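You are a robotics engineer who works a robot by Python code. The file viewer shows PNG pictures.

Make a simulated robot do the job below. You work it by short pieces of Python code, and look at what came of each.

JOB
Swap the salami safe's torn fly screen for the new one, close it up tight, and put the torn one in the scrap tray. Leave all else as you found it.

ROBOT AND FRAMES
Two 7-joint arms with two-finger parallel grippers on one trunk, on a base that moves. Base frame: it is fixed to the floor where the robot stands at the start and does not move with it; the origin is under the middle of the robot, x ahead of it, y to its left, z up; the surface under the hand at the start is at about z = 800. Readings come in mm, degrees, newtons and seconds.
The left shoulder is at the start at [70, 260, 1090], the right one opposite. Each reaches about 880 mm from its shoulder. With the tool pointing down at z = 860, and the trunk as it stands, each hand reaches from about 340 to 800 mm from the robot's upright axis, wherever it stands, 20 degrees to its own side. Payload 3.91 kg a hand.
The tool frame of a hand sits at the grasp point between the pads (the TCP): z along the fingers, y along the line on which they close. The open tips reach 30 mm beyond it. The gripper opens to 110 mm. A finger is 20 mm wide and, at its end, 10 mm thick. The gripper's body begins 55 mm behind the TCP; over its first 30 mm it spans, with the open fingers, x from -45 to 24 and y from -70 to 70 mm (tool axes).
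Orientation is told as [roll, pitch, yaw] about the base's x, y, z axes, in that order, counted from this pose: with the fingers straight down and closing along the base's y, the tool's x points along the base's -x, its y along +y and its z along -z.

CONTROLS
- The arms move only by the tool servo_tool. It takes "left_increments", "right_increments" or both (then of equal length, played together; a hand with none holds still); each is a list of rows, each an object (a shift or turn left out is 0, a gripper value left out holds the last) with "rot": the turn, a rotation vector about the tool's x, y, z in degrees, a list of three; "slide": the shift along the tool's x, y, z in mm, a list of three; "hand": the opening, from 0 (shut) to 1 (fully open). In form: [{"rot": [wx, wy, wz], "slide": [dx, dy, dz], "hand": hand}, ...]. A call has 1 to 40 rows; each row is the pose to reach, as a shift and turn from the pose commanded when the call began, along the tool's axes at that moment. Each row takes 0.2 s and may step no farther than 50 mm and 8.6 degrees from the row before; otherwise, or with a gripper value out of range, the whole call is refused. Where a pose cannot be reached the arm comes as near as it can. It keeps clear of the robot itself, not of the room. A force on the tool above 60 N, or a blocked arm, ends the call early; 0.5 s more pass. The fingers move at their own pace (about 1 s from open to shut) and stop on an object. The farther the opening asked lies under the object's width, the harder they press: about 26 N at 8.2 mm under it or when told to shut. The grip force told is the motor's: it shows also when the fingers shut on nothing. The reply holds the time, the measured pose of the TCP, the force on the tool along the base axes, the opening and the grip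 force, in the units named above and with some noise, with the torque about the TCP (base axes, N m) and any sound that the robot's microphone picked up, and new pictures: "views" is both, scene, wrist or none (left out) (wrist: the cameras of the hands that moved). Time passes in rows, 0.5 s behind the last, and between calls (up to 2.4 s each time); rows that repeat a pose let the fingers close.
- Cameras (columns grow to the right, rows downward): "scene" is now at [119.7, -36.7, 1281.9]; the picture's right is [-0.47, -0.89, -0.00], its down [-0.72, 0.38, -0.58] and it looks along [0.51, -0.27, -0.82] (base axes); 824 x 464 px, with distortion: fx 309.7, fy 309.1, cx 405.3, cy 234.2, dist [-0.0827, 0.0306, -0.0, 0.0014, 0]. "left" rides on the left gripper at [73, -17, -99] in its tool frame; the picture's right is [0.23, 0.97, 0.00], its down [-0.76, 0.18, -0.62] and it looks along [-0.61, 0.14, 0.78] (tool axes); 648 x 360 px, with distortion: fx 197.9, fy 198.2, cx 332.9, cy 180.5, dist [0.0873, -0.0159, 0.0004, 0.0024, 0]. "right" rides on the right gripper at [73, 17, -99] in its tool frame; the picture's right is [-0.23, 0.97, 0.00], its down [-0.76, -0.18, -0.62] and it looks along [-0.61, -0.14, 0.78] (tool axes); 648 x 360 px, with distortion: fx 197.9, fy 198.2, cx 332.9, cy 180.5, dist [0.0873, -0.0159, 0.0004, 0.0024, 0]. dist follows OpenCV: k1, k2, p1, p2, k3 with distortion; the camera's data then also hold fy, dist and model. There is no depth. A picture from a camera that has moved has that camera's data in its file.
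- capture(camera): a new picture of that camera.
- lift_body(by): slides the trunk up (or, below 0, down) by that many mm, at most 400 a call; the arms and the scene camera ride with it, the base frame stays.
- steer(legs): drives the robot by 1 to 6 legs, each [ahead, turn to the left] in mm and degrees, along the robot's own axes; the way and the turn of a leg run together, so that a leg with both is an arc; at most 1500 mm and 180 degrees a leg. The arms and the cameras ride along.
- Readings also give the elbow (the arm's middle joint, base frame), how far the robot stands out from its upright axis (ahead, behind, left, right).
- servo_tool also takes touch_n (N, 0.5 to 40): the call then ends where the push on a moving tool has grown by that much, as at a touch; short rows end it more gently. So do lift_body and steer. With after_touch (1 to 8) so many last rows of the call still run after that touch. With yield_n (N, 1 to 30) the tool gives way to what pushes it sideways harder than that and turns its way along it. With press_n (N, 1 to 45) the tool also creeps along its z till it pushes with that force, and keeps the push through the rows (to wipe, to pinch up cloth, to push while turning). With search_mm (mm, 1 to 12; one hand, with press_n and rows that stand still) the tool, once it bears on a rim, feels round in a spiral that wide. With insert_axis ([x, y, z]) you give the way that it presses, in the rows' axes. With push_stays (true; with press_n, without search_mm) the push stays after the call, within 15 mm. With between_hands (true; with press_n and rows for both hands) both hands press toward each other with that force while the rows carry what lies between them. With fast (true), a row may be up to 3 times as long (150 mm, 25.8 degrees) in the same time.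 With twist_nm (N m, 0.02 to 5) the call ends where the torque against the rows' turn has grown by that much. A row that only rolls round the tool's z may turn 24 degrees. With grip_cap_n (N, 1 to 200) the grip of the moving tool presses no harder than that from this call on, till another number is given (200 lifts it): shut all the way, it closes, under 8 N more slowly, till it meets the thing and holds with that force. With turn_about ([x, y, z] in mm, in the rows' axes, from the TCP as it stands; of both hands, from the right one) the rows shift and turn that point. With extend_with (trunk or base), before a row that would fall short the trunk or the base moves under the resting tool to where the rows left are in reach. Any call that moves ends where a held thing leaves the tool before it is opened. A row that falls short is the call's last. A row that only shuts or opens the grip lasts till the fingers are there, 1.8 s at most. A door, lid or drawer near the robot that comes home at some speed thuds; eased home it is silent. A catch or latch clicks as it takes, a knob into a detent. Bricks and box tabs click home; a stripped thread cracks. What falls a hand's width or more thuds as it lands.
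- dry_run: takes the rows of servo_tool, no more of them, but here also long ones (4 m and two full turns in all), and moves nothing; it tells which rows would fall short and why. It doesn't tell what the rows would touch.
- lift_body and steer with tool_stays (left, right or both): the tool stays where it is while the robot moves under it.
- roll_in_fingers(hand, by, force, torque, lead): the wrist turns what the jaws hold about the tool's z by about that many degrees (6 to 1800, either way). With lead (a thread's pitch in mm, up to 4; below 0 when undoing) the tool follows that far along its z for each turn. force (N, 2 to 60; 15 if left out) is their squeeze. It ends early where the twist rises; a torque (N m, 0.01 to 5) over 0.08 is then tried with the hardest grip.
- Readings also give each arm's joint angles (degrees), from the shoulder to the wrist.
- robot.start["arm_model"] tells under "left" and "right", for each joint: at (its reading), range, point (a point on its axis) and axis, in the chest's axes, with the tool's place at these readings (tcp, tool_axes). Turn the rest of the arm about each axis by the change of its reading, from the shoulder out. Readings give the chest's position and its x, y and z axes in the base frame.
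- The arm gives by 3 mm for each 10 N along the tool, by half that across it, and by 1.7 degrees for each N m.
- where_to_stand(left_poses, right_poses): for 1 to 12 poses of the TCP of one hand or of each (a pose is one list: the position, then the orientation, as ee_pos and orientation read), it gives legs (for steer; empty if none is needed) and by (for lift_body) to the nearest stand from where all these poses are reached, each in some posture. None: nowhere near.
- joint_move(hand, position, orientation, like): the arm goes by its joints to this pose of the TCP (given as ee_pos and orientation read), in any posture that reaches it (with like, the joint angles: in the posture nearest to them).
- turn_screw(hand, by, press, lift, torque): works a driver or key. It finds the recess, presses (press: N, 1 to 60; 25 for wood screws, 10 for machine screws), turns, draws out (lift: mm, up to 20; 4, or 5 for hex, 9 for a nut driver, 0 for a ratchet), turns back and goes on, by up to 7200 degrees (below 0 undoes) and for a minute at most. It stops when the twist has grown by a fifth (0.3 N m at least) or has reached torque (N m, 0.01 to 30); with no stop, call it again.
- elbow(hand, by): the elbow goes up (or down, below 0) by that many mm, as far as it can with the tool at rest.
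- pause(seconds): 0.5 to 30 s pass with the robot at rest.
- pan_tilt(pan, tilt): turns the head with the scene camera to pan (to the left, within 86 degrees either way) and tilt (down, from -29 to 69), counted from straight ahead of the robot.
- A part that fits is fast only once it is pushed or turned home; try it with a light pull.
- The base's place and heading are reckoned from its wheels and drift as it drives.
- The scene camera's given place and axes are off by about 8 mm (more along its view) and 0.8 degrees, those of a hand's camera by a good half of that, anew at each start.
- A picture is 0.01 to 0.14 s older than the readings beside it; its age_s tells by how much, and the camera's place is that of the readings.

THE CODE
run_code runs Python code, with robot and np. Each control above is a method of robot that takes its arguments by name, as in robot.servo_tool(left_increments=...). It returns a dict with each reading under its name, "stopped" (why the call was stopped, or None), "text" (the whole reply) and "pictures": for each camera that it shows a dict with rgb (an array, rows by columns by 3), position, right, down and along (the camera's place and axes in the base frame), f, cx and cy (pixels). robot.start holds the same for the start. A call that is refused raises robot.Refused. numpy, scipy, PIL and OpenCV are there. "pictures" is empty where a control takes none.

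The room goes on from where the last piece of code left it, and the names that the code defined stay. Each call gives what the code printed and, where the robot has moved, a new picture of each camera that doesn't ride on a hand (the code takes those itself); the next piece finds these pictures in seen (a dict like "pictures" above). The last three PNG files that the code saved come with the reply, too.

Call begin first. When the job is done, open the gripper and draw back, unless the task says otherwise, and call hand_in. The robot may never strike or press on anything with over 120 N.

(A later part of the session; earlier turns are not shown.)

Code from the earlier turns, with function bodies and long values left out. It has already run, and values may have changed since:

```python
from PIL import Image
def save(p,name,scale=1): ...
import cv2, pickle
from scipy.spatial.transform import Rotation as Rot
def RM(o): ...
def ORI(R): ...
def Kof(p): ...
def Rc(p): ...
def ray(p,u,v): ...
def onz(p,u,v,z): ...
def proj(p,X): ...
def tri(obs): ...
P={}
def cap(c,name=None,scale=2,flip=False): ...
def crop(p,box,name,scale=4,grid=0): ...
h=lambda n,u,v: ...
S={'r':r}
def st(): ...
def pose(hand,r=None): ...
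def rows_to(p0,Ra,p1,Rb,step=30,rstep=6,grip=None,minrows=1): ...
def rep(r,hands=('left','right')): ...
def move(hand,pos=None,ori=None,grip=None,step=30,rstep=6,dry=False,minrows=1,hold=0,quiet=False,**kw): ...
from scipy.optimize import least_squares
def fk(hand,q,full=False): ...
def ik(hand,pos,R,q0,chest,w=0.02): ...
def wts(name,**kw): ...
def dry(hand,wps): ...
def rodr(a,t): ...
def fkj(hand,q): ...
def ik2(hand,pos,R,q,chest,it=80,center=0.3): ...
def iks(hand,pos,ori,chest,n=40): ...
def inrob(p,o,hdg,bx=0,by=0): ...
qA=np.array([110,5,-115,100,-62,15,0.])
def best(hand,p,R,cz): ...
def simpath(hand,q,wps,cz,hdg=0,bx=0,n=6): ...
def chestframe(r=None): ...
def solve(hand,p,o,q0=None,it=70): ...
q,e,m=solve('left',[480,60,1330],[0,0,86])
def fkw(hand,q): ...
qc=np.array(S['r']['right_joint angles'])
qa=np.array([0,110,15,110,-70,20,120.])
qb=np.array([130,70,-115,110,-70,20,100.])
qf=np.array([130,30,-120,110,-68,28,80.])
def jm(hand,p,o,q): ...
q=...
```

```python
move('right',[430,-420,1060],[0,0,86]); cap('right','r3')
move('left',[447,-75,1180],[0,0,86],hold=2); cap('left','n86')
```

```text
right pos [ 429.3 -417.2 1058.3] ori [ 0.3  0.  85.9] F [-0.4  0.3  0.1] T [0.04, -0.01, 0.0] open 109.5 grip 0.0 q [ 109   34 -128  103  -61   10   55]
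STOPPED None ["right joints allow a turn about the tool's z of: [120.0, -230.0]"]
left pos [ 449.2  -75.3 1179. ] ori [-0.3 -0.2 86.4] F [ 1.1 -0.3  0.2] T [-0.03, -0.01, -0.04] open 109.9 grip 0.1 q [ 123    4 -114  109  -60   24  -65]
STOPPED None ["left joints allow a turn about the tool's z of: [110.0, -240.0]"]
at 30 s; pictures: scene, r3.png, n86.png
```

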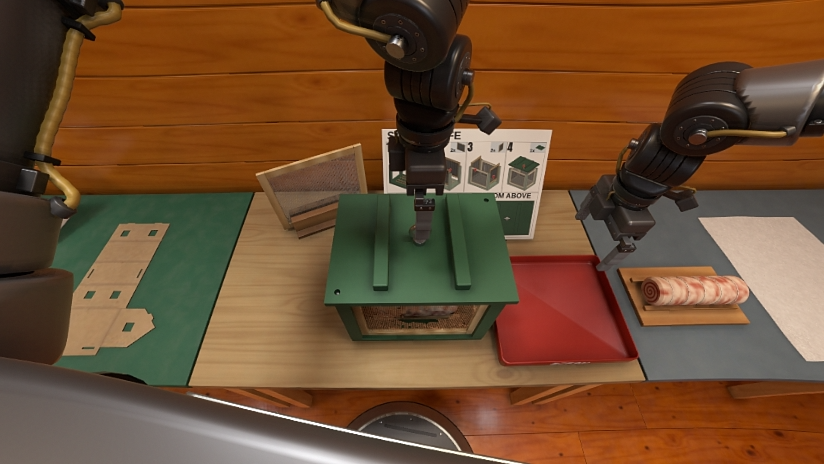

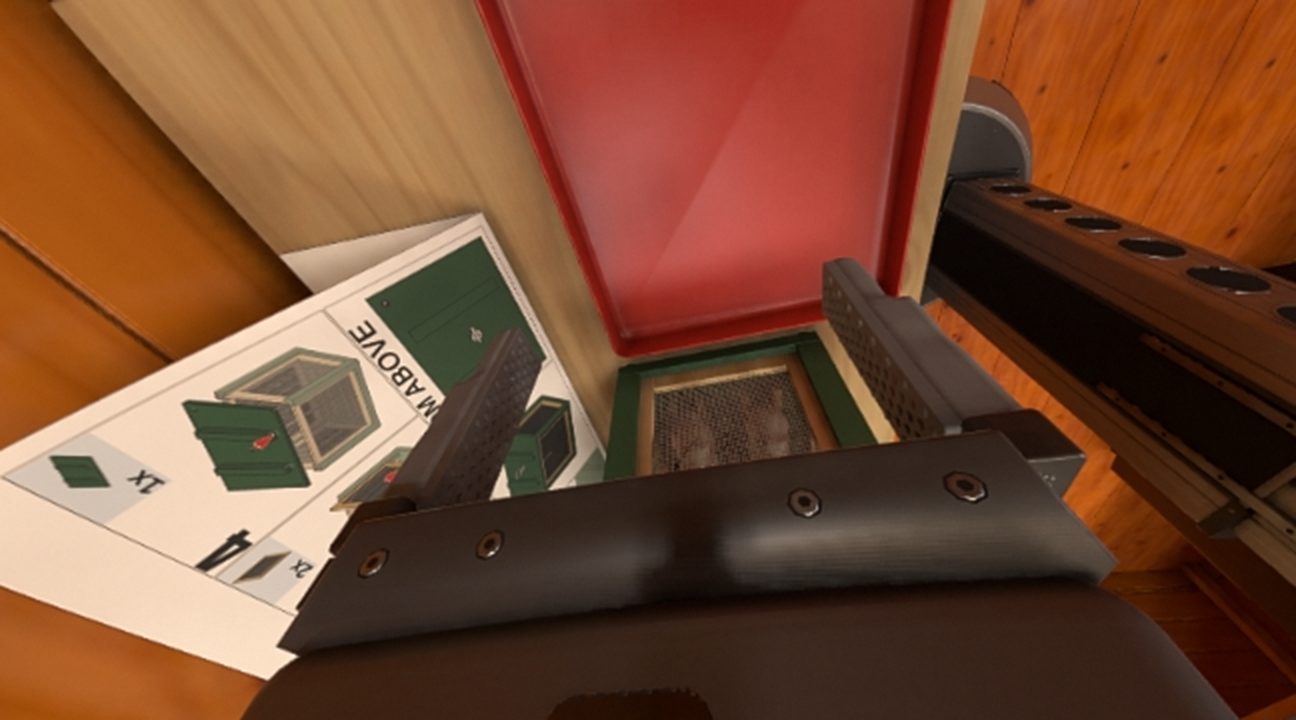

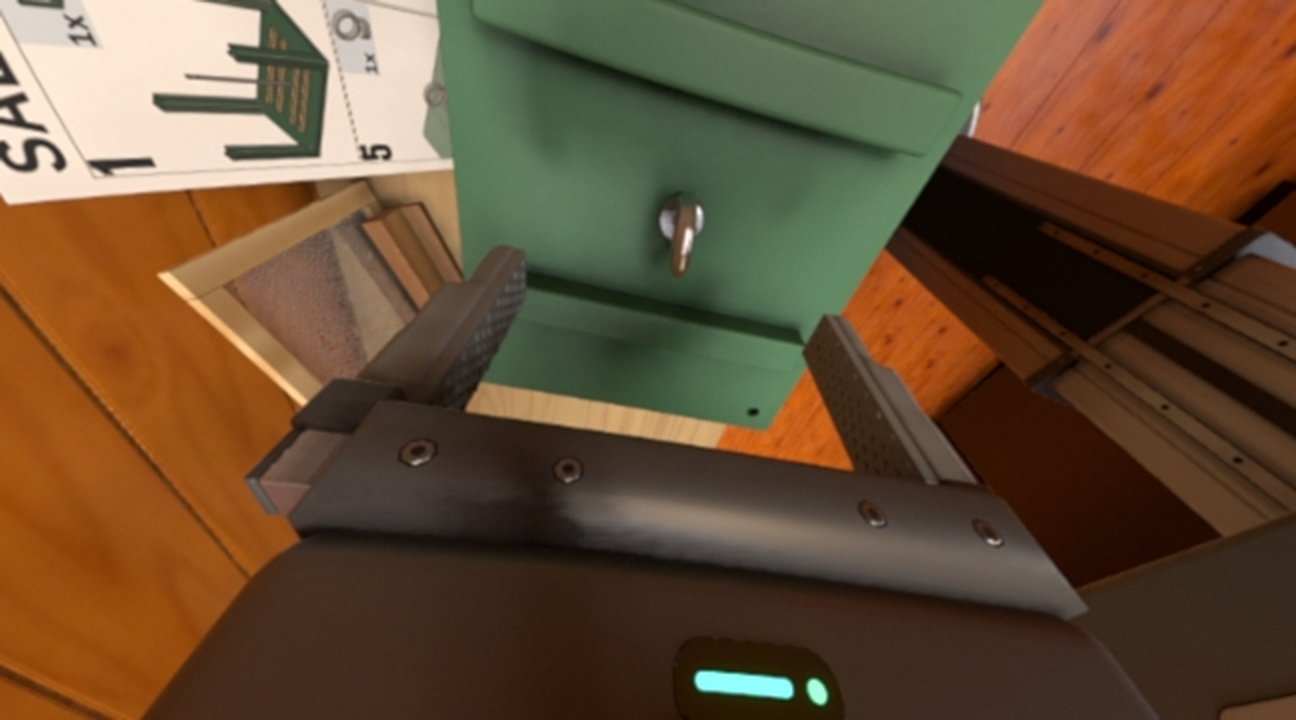

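```python
CMD={}
def meas(hand,n=3):
    ps=[];Rs=[]
    for i in range(n):
        r=robot.pause(seconds=0.5); p,R=pose(hand,r); ps.append(p);Rs.append(R)
    S['r']=r
    return np.mean(ps,0),Rot.from_matrix(np.array(Rs)).mean().as_matrix(),np.std(ps,0)
def sync(hand,n=3):
    p,R,s=meas(hand,n); CMD[hand]=(p,R); return p,ORI(R),s
def rep(r,hands=('left','right')):
    S['r']=r
    for hd in hands:
        print(hd,'pos',np.array(r[hd+'_ee_pos']),'ori',np.array(r[hd+'_orientation']),'F',np.array(r[hd+'_ft_force']),'T',r[hd+'_wrist_torque'],'open',r[hd+'_opening'],'grip',r[hd+'_grip_force'],'q',np.round(r[hd+'_joint angles']).astype(int))
    extra=[l for l in r['text'].split('\n') if not any(l.startswith(k) for k in ['clock','left_','right_','trunk travel','robot x','stands out','chest','head pan']) and 'joints allow' not in l]
    if r['stopped'] or extra: print('  >>',r['stopped'],extra)
def move(hand,pos=None,ori=None,grip=None,step=25,rstep=6,dry=False,minrows=1,hold=0,quiet=False,d=None,**kw):
    p0,Ra=CMD[hand]
    p1=p0 if pos is None else np.array(pos,float)
    if d is not None: p1=p1+np.array(d,float)
    Rb=Ra if ori is None else (ori if np.shape(ori)==(3,3) else RM(ori))
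    rows=rows_to(p0,Ra,p1,Rb,step,rstep,grip,minrows)
    rows+= [rows[-1]]*hold
    if dry:
        r=robot.dry_run(**{hand+'_increments':rows}); print(r['text']); return r
    r=robot.servo_tool(**{hand+'_increments':rows},**kw)
    pm,Rm=pose(hand,r)
    if r['stopped'] or np.linalg.norm(pm-p1)>8 or any(k in kw for k in('press_n','yield_n')):
        CMD[hand]=(pm,Rm); quiet=False; print('  (resynced; target was',p1,')')
    else: CMD[hand]=(p1,Rb)
    if quiet: S['r']=r
    else: rep(r,(hand,))
    return r
print(sync('left',6)); print(sync('right',6))
for yw in (-4,86,176,266):
    move('left',[447,-75,1170],[0,0,yw],hold=2); p=cap('left','n%d'%yw); p['tcp']=pose('left')
ims=[Image.fromarray(P['n%d'%y]['rgb']) for y in (-4,86,176,266)]
M=Image.new('RGB',(1296,720))
for i,im in enumerate(ims): M.paste(im,((i%2)*648,(i//2)*360))
M.save('a.png')
M=Image.new('RGB',(1280,1280))
for i,im in enumerate(ims): M.paste(im.crop((300,75,380,155)).resize((640,640),Image.BICUBIC),((i%2)*640,(i//2)*640))
M.save('b.png')
```

```text
(array([ 448.7,  -77.7, 1180.2]), array([-0.3, -0.3, 86.4]), array([0.3, 0.9, 0.5]))
(array([ 429.6, -417.4, 1058.4]), array([ 0.3,  0. , 85.8]), array([0., 0., 0.]))
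left pos [ 445.8  -74.2 1168.6] ori [-0.2  0.2 -4.1] F [ 0.5 -0.1 -0.1] T [0.02, 0.04, 0.0] open 109.9 grip 0.0 q [ 127    2 -122  111  -49   25 -152]
left pos [ 446.1  -72.5 1167.4] ori [ 0.1  0.1 86. ] F [ 0.6  0.2 -0.3] T [-0.04, 0.0, 0.0] open 109.9 grip 0.1 q [ 121    5 -114  110  -59   22  -64]
left pos [ 446.6  -72.3 1167.5] ori [  0.4  -0.5 175.9] F [-0.3  0.5 -0.2] T [0.0, 0.02, 0.02] open 109.9 grip 0.1 q [ 116    7 -106  109  -69   20   23]
left pos [ 446.   -72.5 1167.7] ori [ -0.4  -0.3 -94.2] F [ 0.9  0.  -0.2] T [-0.01, 0.05, 0.01] open 109.9 grip 0.1 q [ 116    7 -106  109  -69   20  113]
at 50 s; pictures: scene, n266.png, a.png, b.png
```

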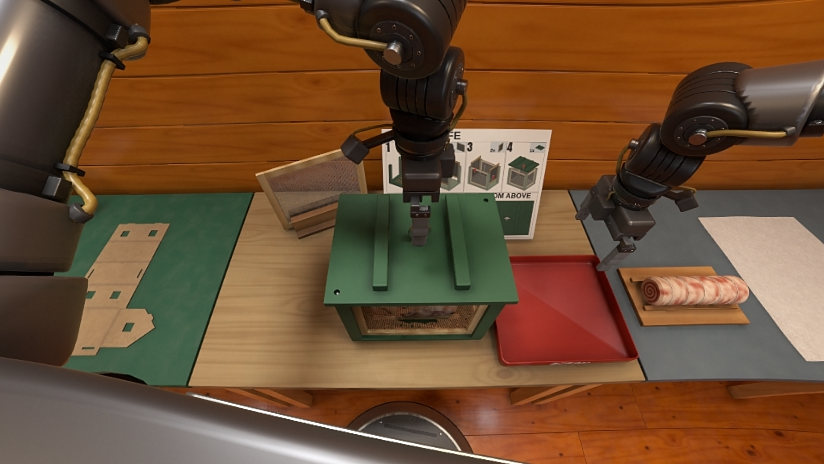

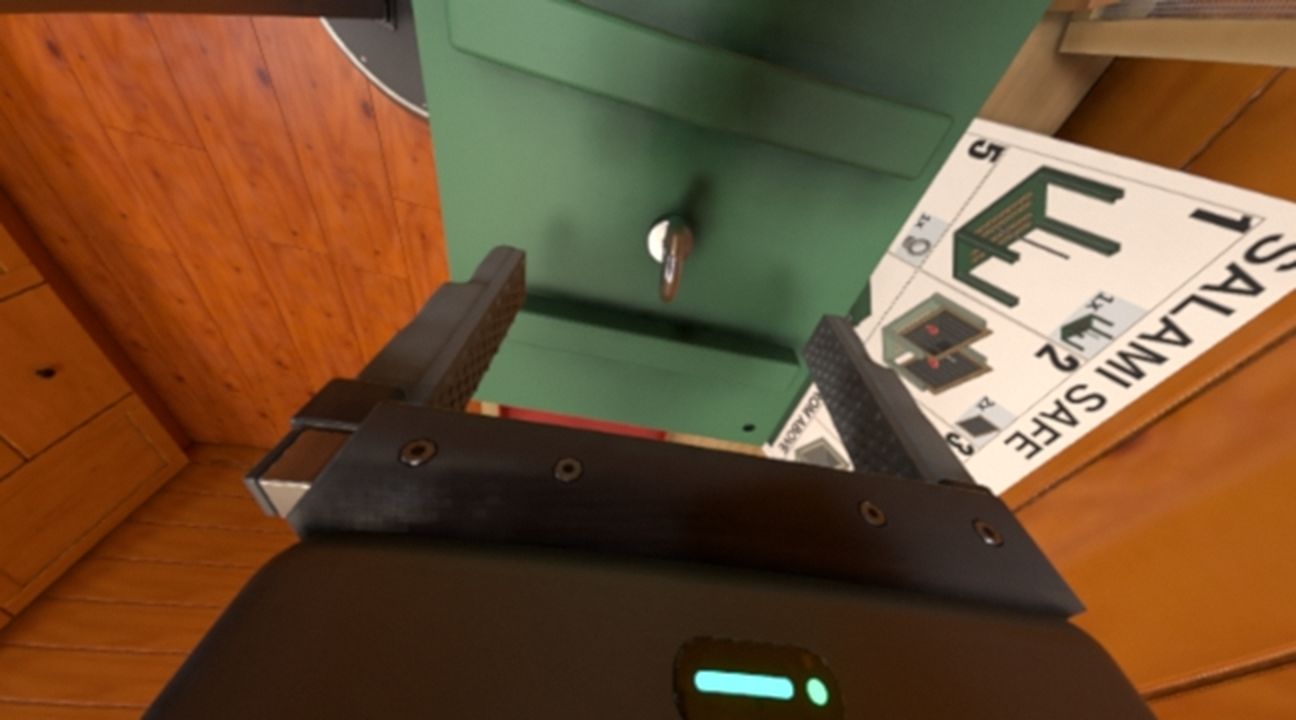

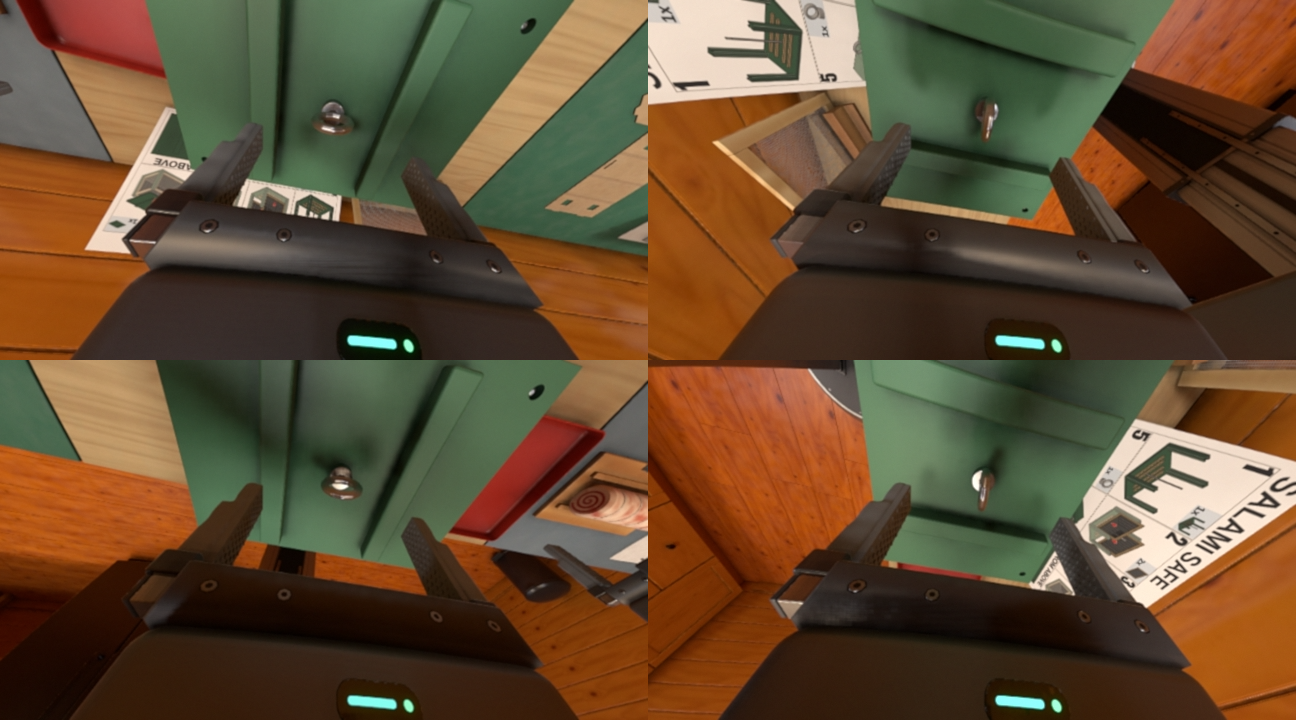

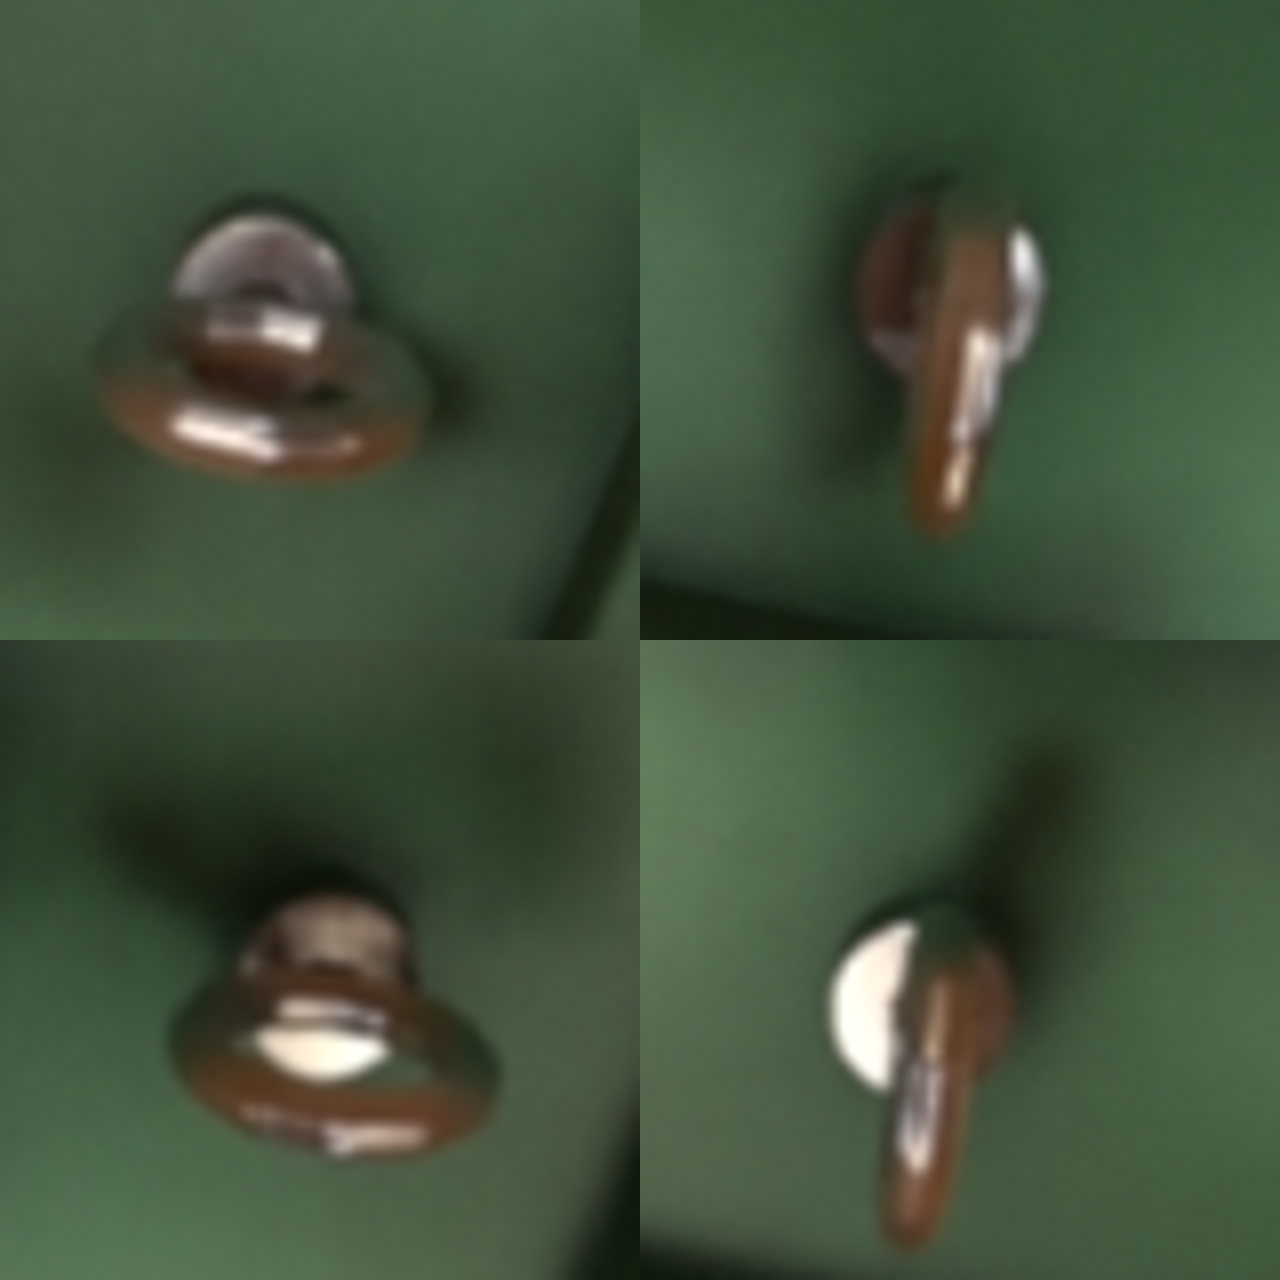

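```python
g=lambda n,u,v:(P[n],300+u/8-.5,75+v/8-.5)
print('collar',tri([g('n-4',266,303),g('n86',312,288),g('n176',329,346),g('n266',284,365)]))
print('ring',tri([g('n-4',262,385),g('n86',321,360),g('n176',335,425),g('n266',287,437)]))
for y in (-4,86,176,266): print(P['n%d'%y]['position'],P['n%d'%y]['tcp'][0])
CAL={'left':[],'right':[]}
def calshot(hand):
    r=robot.pause(seconds=0.6); S['r']=r
    p=robot.capture(camera=hand)['pictures'][hand]; p['tcp']=pose(hand); CAL[hand].append(p); return p
calshot('left')
for i,yw in enumerate(range(246,-5,-25)):
    pos=[[480,-75,1230],[500,-30,1180],[447,-75,1170]][i%3]
    move('left',pos,[0,0,yw],quiet=True); p=calshot('left'); print(yw,pos,p['tcp'][0],ORI(p['tcp'][1]))
```

```text
collar (array([ 444.1,  -78. , 1064.7]), [3.4, 3.1, 3.4, 4.6])
ring (array([ 444.3,  -77.8, 1088.5]), [2.8, 3.8, 3.4, 4.8])
[ 371.9  -85.5 1266.6] [ 445.8  -74.2 1168.6]
[ 458.4 -146.2 1266.4] [ 446.1  -72.5 1167.4]
[ 520.8  -60.2 1264.9] [ 446.6  -72.3 1167.5]
[ 435.6    2.9 1266.7] [ 446.   -72.5 1167.7]
246 [480, -75, 1230] [ 479.8  -73.3 1228.2] [  -0.3   -0.4 -114.2]
221 [500, -30, 1180] [ 498.6  -28.1 1176.4] [   0.2   -0.2 -138.9]
196 [447, -75, 1170] [ 445.6  -72.6 1167.4] [   0.1   -0.1 -164. ]
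171 [480, -75, 1230] [ 479.3  -71.7 1227.7] [  0.1  -0.4 170.7]
146 [500, -30, 1180] [ 499.1  -25.8 1178.8] [  0.4  -0.1 145.9]
121 [447, -75, 1170] [ 446.3  -72.5 1165.6] [  0.4   0.  120.7]
96 [480, -75, 1230] [ 479.2  -73.7 1227.8] [ 0.5  0.2 96. ]
71 [500, -30, 1180] [ 498.4  -27.6 1177.3] [ 0.1  0.4 70.8]
46 [447, -75, 1170] [ 446.1  -73.8 1170.6] [ 0.1  0.3 45.9]
21 [480, -75, 1230] [ 478.4  -70.6 1229. ] [-0.4  0.4 20.7]
-4 [500, -30, 1180] [ 498.9  -28.4 1175.1] [-0.2  0.2 -4. ]
at 74 s; pictures: scene
```

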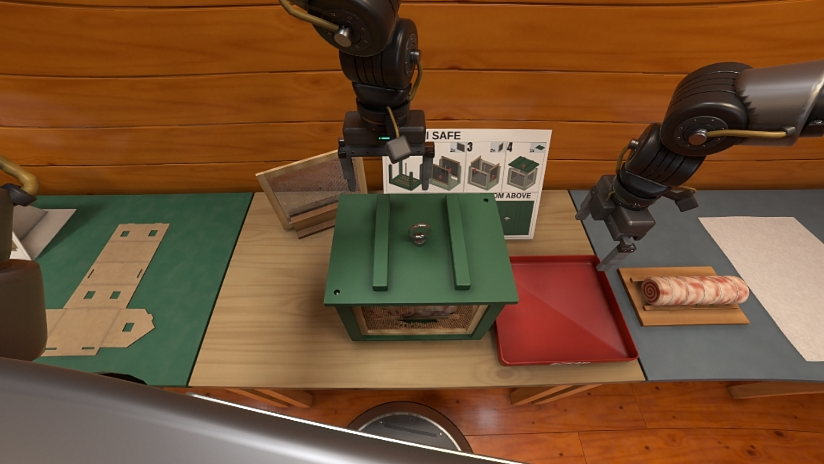

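```python
for i in range(6):
    r=robot.pause(seconds=0.5); print(r['left_ee_pos'],r['left_orientation'],r['chest position'],r['left_joint angles'])
S['r']=r
sift=cv2.SIFT_create(contrastThreshold=0.015)
def handmask(hand):
    m=np.full((360,648),255,np.uint8)
    if hand=='left': poly=[(110,360),(115,230),(150,185),(215,138),(250,115),(270,122),(268,165),(240,200),(420,228),(395,180),(410,150),(455,180),(500,245),(550,300),(590,360)]; poly=[(60,360)]+poly[1:]
    else: poly=[(110,360),(135,315),(165,250),(220,190),(255,155),(278,180),(255,245),(440,212),(403,160),(410,122),(465,145),(500,200),(548,220),(565,290),(630,360)]
    cv2.fillPoly(m,[np.array(poly,np.int32)],0); return cv2.erode(m,np.ones((9,9),np.uint8))
def feats(p,hand):
    gimg=cv2.resize(cv2.cvtColor(p['rgb'],cv2.COLOR_RGB2GRAY),None,fx=2,fy=2,interpolation=cv2.INTER_CUBIC)
    k,dsc=sift.detectAndCompute(gimg,cv2.resize(handmask(hand),None,fx=2,fy=2,interpolation=cv2.INTER_NEAREST))
    uv=(np.array([x.pt for x in k])+.5)/2-.5
    n=cv2.undistortPointsIter(uv[:,None],Kof(p),np.array(p['dist'],float),None,None,(3,100,1e-9))[:,0]
    d=np.c_[n,np.ones(len(n))]; return d/np.linalg.norm(d,axis=1)[:,None],dsc
def epi(x,pa,pb,da,db):
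    dR=Rot.from_rotvec(x[3:6],degrees=True).as_matrix()
    Ra,Rb=Rc(pa),Rc(pb); oa=pa['position']+Ra@x[:3]; ob=pb['position']+Rb@x[:3]
    A=da@(Ra@dR).T;B=db@(Rb@dR).T;t=(ob-oa)/np.linalg.norm(ob-oa)
    na=np.cross(t,A); nb=np.cross(t,B)
    return 198*np.einsum('ij,ij->i',na,B)/np.sqrt((na**2).sum(1)+(nb**2).sum(1))
def calib(hand,pics):
    F=[feats(p,hand) for p in pics]; bf=cv2.BFMatcher(); pairs=[]
    for i in range(len(pics)):
        for j in range(i+1,len(pics)):
            if np.linalg.norm(pics[i]['position']-pics[j]['position'])<25: continue
            mm=[a for a,b in bf.knnMatch(F[i][1],F[j][1],k=2) if a.distance<0.7*b.distance]
            if len(mm)<5: continue
            da=F[i][0][[a.queryIdx for a in mm]];db=F[j][0][[a.trainIdx for a in mm]]
            ok=np.abs(epi(np.zeros(6),pics[i],pics[j],da,db))<8
            if ok.sum()>=6 and ok.mean()>0.5: pairs.append((pics[i],pics[j],da[ok][:60],db[ok][:60]))
    f=lambda x:np.concatenate([epi(x,*q) for q in pairs]+[x[:3]/4,x[3:]/0.4])
    s=least_squares(f,np.zeros(6),loss='soft_l1',f_scale=0.5)
    print(len(pairs),len(s.fun),'med before',np.median(np.abs(f(np.zeros(6)))),'after',np.median(np.abs(s.fun)),'x',np.round(s.x,2).tolist(),'sd',np.round(0.5*np.sqrt(np.diag(np.linalg.inv(s.jac.T@s.jac))),2).tolist())
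    return s.x
XL=calib('left',CAL['left']+[P['n%d'%y] for y in (-4,86,176,266)]+[P['l2']])
def fix(p,x):
    q=dict(p);R=Rc(p);q['position']=p['position']+R@x[:3];R=R@Rot.from_rotvec(x[3:6],degrees=True).as_matrix()
    q['right'],q['down'],q['along']=R.T;return q
g=lambda n,u,v:(fix(P[n],XL),300+u/8-.5,75+v/8-.5)
print('collar',tri([g('n-4',266,303),g('n86',312,288),g('n176',329,346),g('n266',284,365)]))
print('ring',tri([g('n-4',262,385),g('n86',321,360),g('n176',335,425),g('n266',287,437)]))
```

```text
[498.9, -29.4, 1174.4] [-0.2, 0.2, -4.0] [-0.2, 0.6, 1339.8] [130.5, 6.2, -133.0, 108.3, -42.5, 28.0, -160.9]
[498.9, -29.5, 1174.4] [-0.2, 0.2, -4.0] [-0.2, 0.5, 1339.8] [130.5, 6.2, -133.0, 108.3, -42.6, 28.0, -160.9]
[498.9, -29.5, 1174.4] [-0.2, 0.2, -4.0] [-0.2, 0.5, 1339.8] [130.5, 6.2, -133.0, 108.3, -42.6, 28.0, -160.9]
[498.8, -29.5, 1174.5] [-0.2, 0.2, -4.0] [-0.2, 0.5, 1339.8] [130.5, 6.2, -133.0, 108.3, -42.5, 28.0, -160.9]
[498.8, -29.5, 1174.5] [-0.2, 0.2, -4.0] [-0.2, 0.5, 1339.8] [130.5, 6.2, -133.0, 108.3, -42.5, 28.0, -160.9]
[498.8, -29.5, 1174.5] [-0.2, 0.2, -4.0] [-0.2, 0.5, 1339.8] [130.5, 6.2, -133.0, 108.3, -42.5, 28.0, -160.9]
34 1141 med before 0.5354220298034436 after 0.2836386512828975 x [-3.31, -2.7, -2.28, -0.51, 0.12, 0.01] sd [0.38, 2.47, 3.05, 0.05, 0.07, 0.07]
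collar (array([ 444. ,  -78.1, 1060.5]), [1.0, 0.3, 0.9, 1.8])
ring (array([ 444.2,  -78. , 1084.4]), [0.2, 1.0, 1.1, 2.1])
at 77 s; pictures: scene
```

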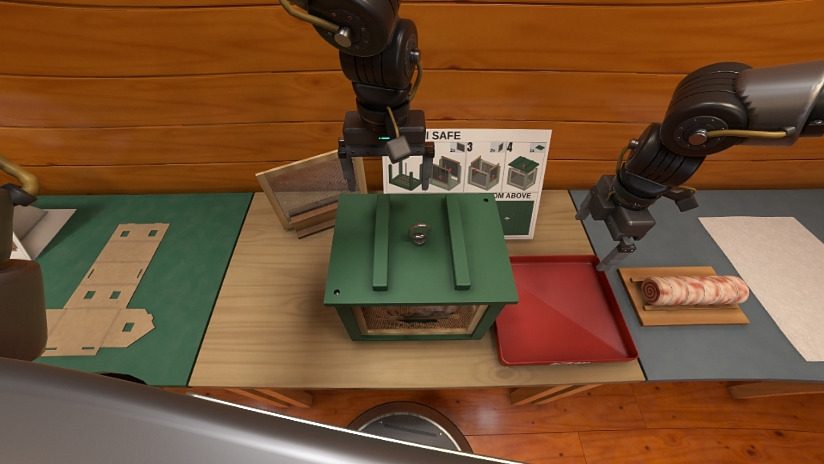

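```python
for n,a,b in [('n-4',(92,365),(432,405)),('n176',(168,405),(502,442)),('n86',(340,185),(298,540)),('n266',(305,262),(270,608))]:
    A=onz(*g(n,*a),1085);B=onz(*g(n,*b),1085);print(n,A,B,np.linalg.norm(A-B),np.degrees(np.arctan2(*(B-A)[1::-1]))%180)
p=fix(P['n86'],XL);t,R=p['tcp']
print(proj(p,[t+R@np.array(v) for v in [(10,-55,30),(-10,-55,30),(10,55,30),(-10,55,30)]])*2+.5)
p=P['n86']
print(proj(p,[t+R@np.array(v) for v in [(10,-55,30),(-10,-55,30),(10,55,30),(-10,55,30)]])*2+.5)
def trim(hand,tol=0.6,rtol=0.25,it=3,verbose=True):
    p1,R1=CMD[hand]
    for k in range(it+1):
        r=robot.pause(seconds=0.5);S['r']=r;pm,Rm=pose(hand)
        e=p1-pm;w=Rot.from_matrix(Rm.T@R1).as_rotvec(degrees=True)
        if k==it or (np.linalg.norm(e)<tol and np.linalg.norm(w)<rtol): break
        if np.linalg.norm(e)>10: print('big error',e);break
        row={'slide':[float(x) for x in R1.T@e*0.8],'rot':[float(x) for x in w*0.8]}
        robot.servo_tool(**{hand+'_increments':[row,row]})
    if verbose: print(' trim',k,'err',np.round(e,1),np.round(w,2).tolist(),'F',r[hand+'_ft_force'],'T',r[hand+'_wrist_torque'])
    return r
NUT=np.array([444.1,-78.0])
move('left',[*NUT,1160],[0,0,86],grip=0.4);trim('left')
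move('left',[*NUT,1110],step=10,touch_n=5);trim('left')
cap('left','a');
```

```text
n-4 [ 444.6  -98.2 1085. ] [ 443.1  -57.6 1085. ] 40.58576584733072 92.12645165536962
n176 [ 443.   -58.5 1085. ] [ 444.5  -99.  1085. ] 40.51386089056931 92.23361902433659
n86 [ 444.8  -97.8 1085. ] [ 442.   -55.3 1085. ] 42.64616144478554 93.77092286653237
n266 [ 444.6  -55.8 1085. ] [ 447.7 -100.4 1085. ] 44.67867799183564 94.01142910202857
[[523.3 251.3]
 [523.3 302. ]
 [822.5 313.7]
 [799.1 354.6]]
[[511.9 245. ]
 [512.9 297.2]
 [816.7 309.4]
 [793.6 351.4]]
left pos [ 443.7  -75.5 1159.1] ori [ 0.1  0.3 86. ] F [-0.4  0.4  0.1] T [0.0, 0.03, 0.0] open 44.2 grip 0.1 q [ 123    3 -118  111  -54   22  -63]
 trim 3 err [ 0.1  1.3 -0.8] [-0.0, -0.3, 0.0] F [0.0, 0.6, -0.2] T [-0.01, -0.01, -0.02]
left pos [ 444.   -78.2 1110.5] ori [ 0.   0.3 86. ] F [ 0.   0.1 -0.2] T [0.01, -0.01, 0.0] open 44.2 grip 0.1 q [ 117    1 -122  110  -52   16  -63]
 trim 3 err [ 1.2  0.7 -0.4] [0.2, -0.3, 0.4] F [-0.2, 0.2, -0.2] T [-0.01, -0.04, -0.01]
at 91 s; pictures: scene, a.png
```

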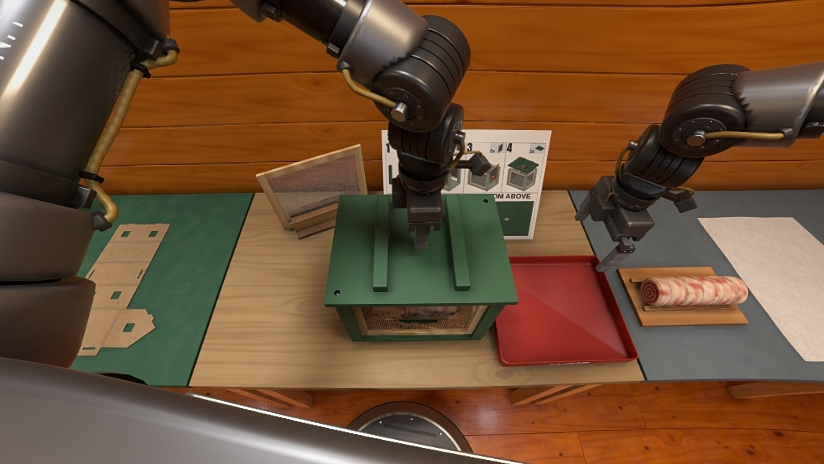

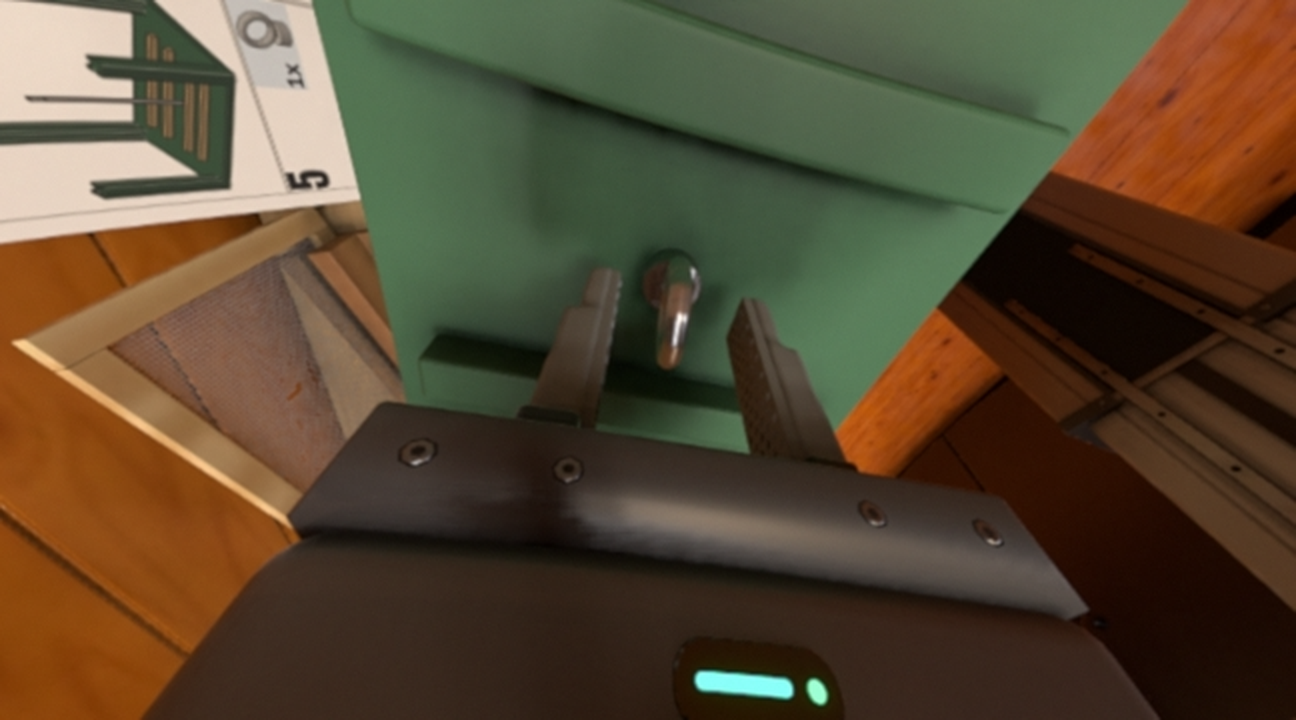

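```python
move('left',[*NUT,1095],[0,0,92],step=8,touch_n=5);trim('left',it=2)
def grip(hand,val,n=2,**kw):
    r=robot.servo_tool(**{hand+'_increments':[{'hand':float(val)}]*n},**kw); rep(r,(hand,)); return r
grip('left',0,3)
r=robot.pause(seconds=1);rep(r,('left',))
cap('left','a');
```

```text
left pos [ 445.5  -77.8 1096.7] ori [ 0.1  0.1 92. ] F [-0.3 -0.5 -0.3] T [0.01, 0.01, 0.01] open 44.2 grip 0.1 q [ 116    1 -122  109  -53   14  -57]
 trim 2 err [ 0.5  0.3 -0.1] [-0.1, -0.1, -0.2] F [0.4, 0.0, -0.2] T [0.0, -0.02, -0.01]
left pos [ 444.   -78.  1097.3] ori [-0.1  0.2 91.8] F [1.  0.7 5.5] T [-0.04, 0.03, -0.06] open 7.9 grip 26.4 q [ 116    1 -122  110  -53   14  -57]
left pos [ 444.   -78.  1097.3] ori [-0.1  0.2 91.8] F [2.5 0.1 5.4] T [0.0, 0.04, -0.06] open 7.9 grip 26.3 q [ 116    1 -122  110  -53   14  -57]
at 96 s; pictures: scene, a.png
```

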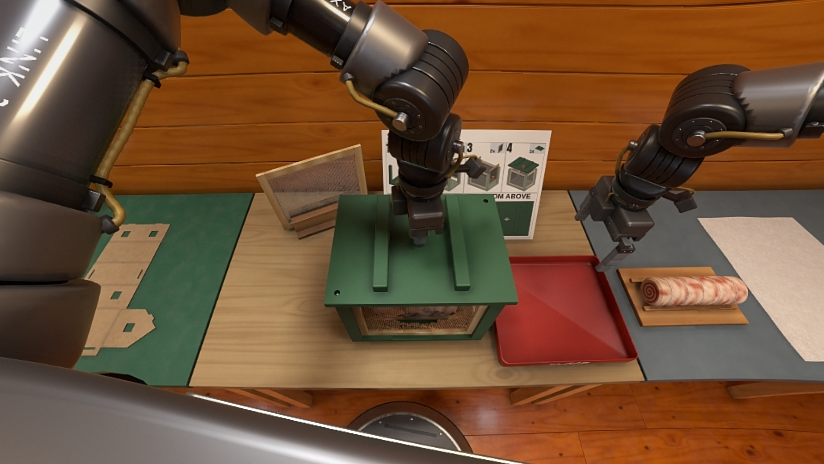

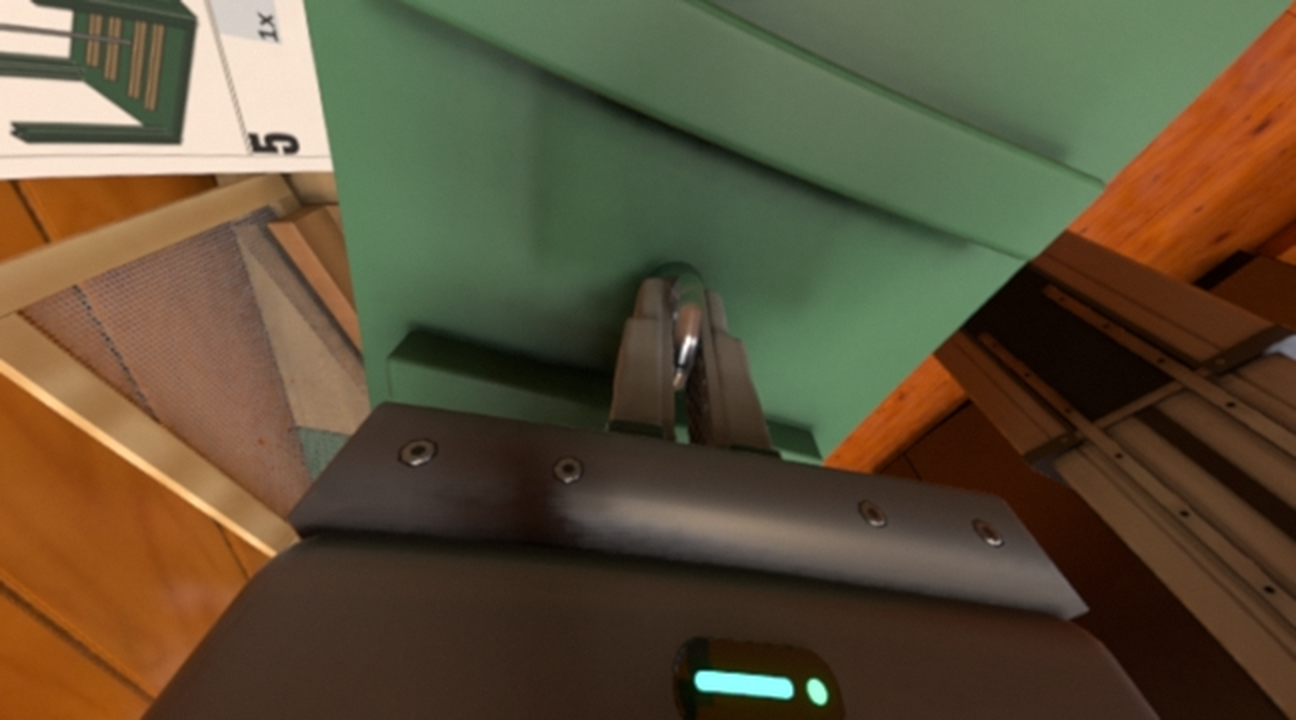

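```python
grip('left',0.2,2)
move('left',[*NUT,1098.5],minrows=2);trim('left',it=1)
grip('left',0,3)
for yw in (97,102,110):
    move('left',None,[0,0,yw],rstep=2,hold=2,twist_nm=1.0)
cap('left','a');
```

```text
left pos [ 444.2  -78.2 1097.2] ori [-0.1  0.2 91.8] F [ 0.1 -0.3  0.3] T [-0.03, 0.03, -0.02] open 22.0 grip 0.0 q [ 116    1 -122  109  -53   14  -57]
left pos [ 442.1  -76.8 1098.8] ori [ 0.   0.2 91.7] F [-0.9 -0.8  0. ] T [0.0, 0.01, 0.0] open 22.0 grip 0.0 q [ 116    1 -121  110  -53   14  -57]
 trim 1 err [ 0.9 -0.8  0.7] [-0.0, -0.2, 0.2] F [0.1, -0.2, -0.1] T [-0.03, 0.04, 0.0]
left pos [ 443.4  -77.4 1097.7] ori [ 0.   0.2 92.1] F [ 0.1 -1.   0. ] T [0.09, -0.17, -0.1] open 7.8 grip 26.3 q [ 116    1 -122  110  -53   14  -57]
left pos [ 443.4  -77.4 1097.7] ori [ 0.   0.3 97.2] F [-0.1  0.6  0.5] T [-0.05, -0.05, -0.05] open 7.8 grip 25.7 q [ 115    1 -121  109  -54   14  -52]
left pos [ 443.4  -77.4 1097.7] ori [  0.1   0.2 102.2] F [-0.1  3.   0.3] T [0.16, -0.05, -0.04] open 7.8 grip 26.3 q [ 115    1 -120  109  -54   14  -47]
left pos [ 443.3  -77.4 1097.8] ori [  0.    0.2 110.2] F [-1.1  2.  -0.2] T [0.02, -0.01, 0.0] open 7.8 grip 25.6 q [ 114    2 -120  109  -56   14  -40]
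at 105 s; pictures: scene, a.png
```

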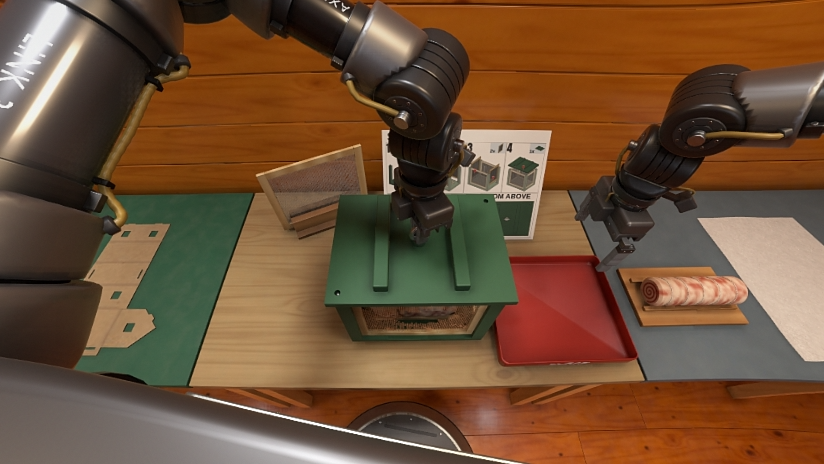

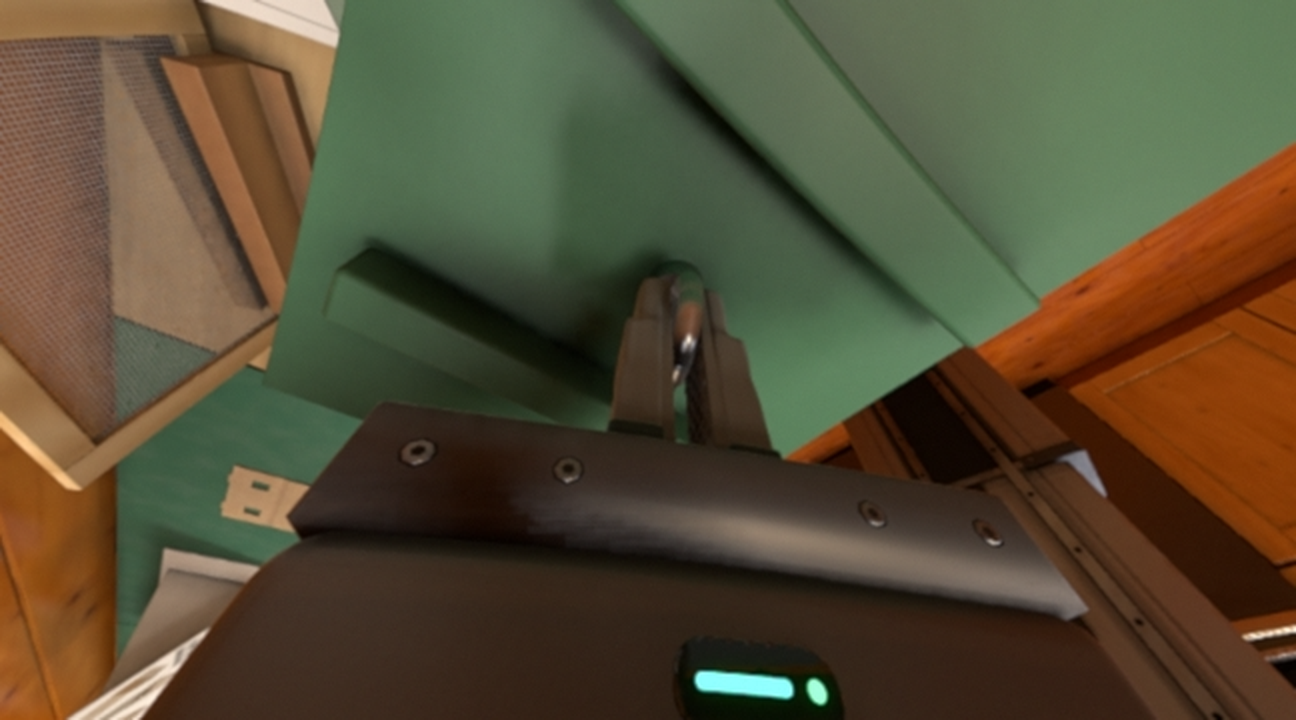

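```python
def turn(hand,deg,dz=0,rstep=12,hold=1,quiet=True,**kw):
    # deg: about base +z (ccw from above), tool pointing down
    p0,Ra=CMD[hand]; n=int(np.ceil(abs(deg)/rstep))
    if dz: n=int(np.ceil(abs(deg)/min(rstep,8.4)))
    rows=[{'rot':[0,0,float(-deg*i/n)],'slide':[0,0,float(-dz*i/n)]} for i in range(1,n+1)]
    rows+=[rows[-1]]*hold
    r=robot.servo_tool(**{hand+'_increments':rows},**kw)
    if r['stopped']:
        CMD[hand]=pose(hand,r); rep(r,(hand,))
    else:
        CMD[hand]=(p0+Ra@np.array([0,0,-dz]),Ra@Rot.from_euler('z',-deg,degrees=True).as_matrix())
        if quiet: S['r']=r
        else: rep(r,(hand,))
    return r
r=turn('left',162,0.6,quiet=False,hold=3,twist_nm=0.6)
r=move('left',d=[0,0,2],minrows=2,hold=4)
r=move('left',d=[0,0,-2],minrows=2,hold=4)
cap('left','a');
```

```text
left pos [ 445.1  -78.6 1099.1] ori [ -0.1   0.2 -87.7] F [-0.5 -0.5 -0.1] T [0.05, -0.13, 0.04] open 7.8 grip 26.3 q [ 107    5 -108  108  -69   11  119]
left pos [ 445.1  -78.6 1099.1] ori [  0.    0.2 -88. ] F [-0.6  3.5 -5.9] T [-0.03, -0.01, 0.07] open 7.8 grip 25.7 q [ 107    5 -108  108  -69   11  119]
left pos [ 445.1  -78.6 1099.1] ori [  0.    0.2 -88. ] F [-0.6  0.8 -2.3] T [-0.15, 0.02, -0.03] open 7.8 grip 25.6 q [ 107    5 -108  108  -69   11  119]
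at 112 s; pictures: scene, a.png
```

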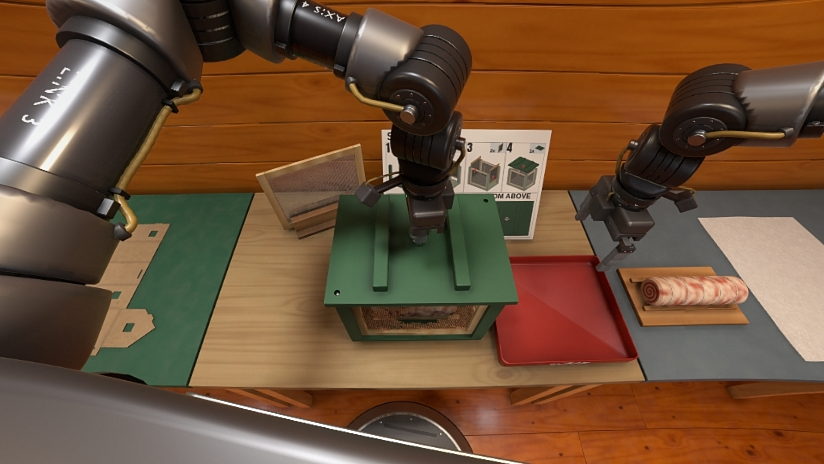

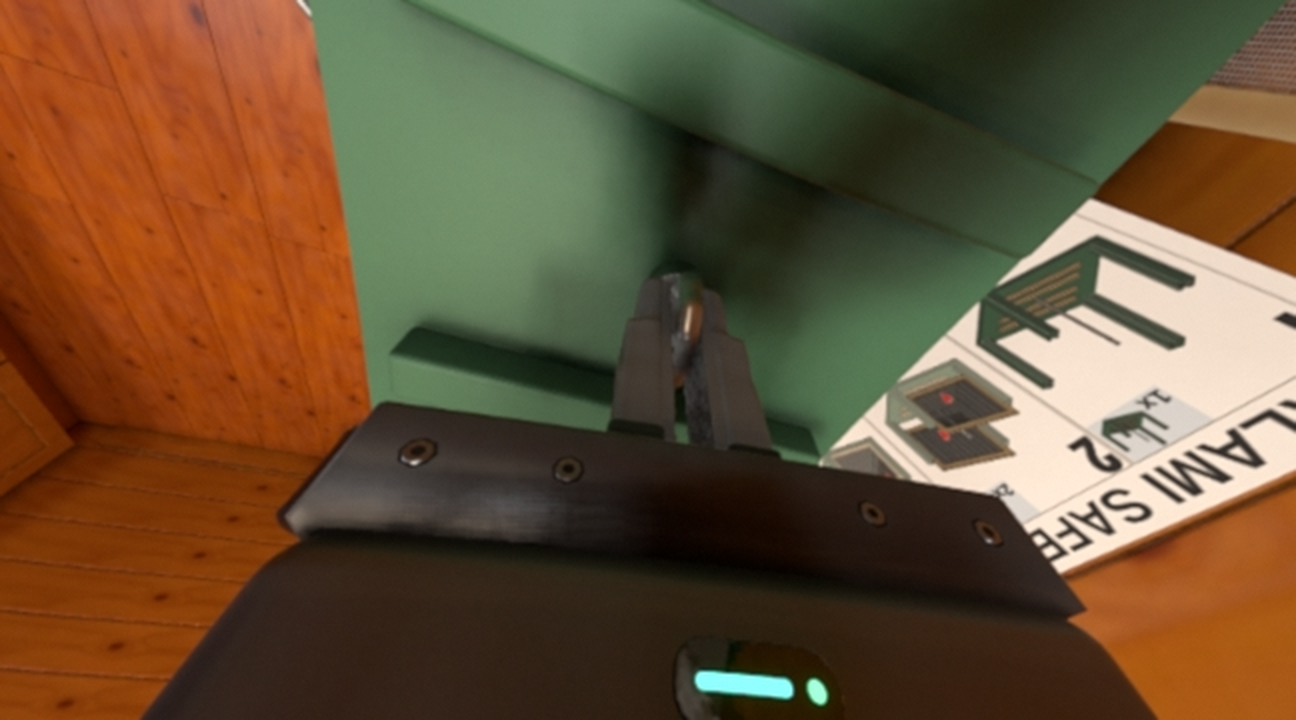

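```python
def fz(r,hand='left'): return r[hand+'_ft_force'][2]
def q_grip(hand,val,n=2,**kw):
    r=robot.servo_tool(**{hand+'_increments':[{'hand':float(val)}]*n},**kw); S['r']=r; return r
NL=[]
def unstroke(dz):
    z=S['r']['left_ee_pos'][2]
    q_grip('left',0.56,2)
    turn('left',-180,0,rstep=20)
    move('left',[*NUT,z],[0,0,92],quiet=True,minrows=2); trim('left',it=2,tol=0.8,rtol=0.5,verbose=False)
    r=q_grip('left',0,3); a=np.array(r['left_ee_pos']); op=r['left_opening']
    if not 6<op<10: rep(r,('left',)); return None
    r=turn('left',180,dz,hold=3,twist_nm=0.6); b=np.array(r['left_ee_pos']); f1=r['left_ft_force']
    if r['stopped']: return None
    r2=move('left',d=[0,0,2.5],minrows=2,hold=4,quiet=True); cc=np.array(r2['left_ee_pos'])
    print('grip',a,op,'after',b,'dz',round(b[2]-a[2],1),'F',f1,'Tz',r['left_wrist_torque'][2],'pull',cc,r2['left_ft_force'],[l for l in r['text'].split('\n') if 'sound' in l or 'hear' in l])
    NL.append((a,b))
    if fz(r2)>-2.5: return 'free'
    move('left',d=[0,0,-2.5],minrows=2,hold=1,quiet=True); return 'on'
for i in range(3):
    s=unstroke(1.0)
    if s!='on': break
print(s); cap('left','a');
```

```text
grip [ 443.9  -78.5 1099.2] 7.9 after [ 444.4  -77.7 1099.9] dz 0.7 F [-1.5, 1.2, -0.4] Tz -0.02 pull [ 444.4  -77.7 1099.9] [0.0, 1.8, -9.2] []
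grip [ 443.3  -77.7 1099. ] 7.6 after [ 443.   -79.1 1099.4] dz 0.4 F [3.0, -5.1, -1.6] Tz -0.05 pull [ 443.1  -79.1 1099.4] [0.9, -5.9, -8.5] []
grip [ 444.   -78.6 1100.5] 7.7 after [ 444.   -78.9 1101.2] dz 0.7 F [1.1, -3.1, 0.6] Tz -0.01 pull [ 444.   -78.9 1101.2] [3.9, -3.3, -5.3] []
on
at 158 s; pictures: scene, a.png
```

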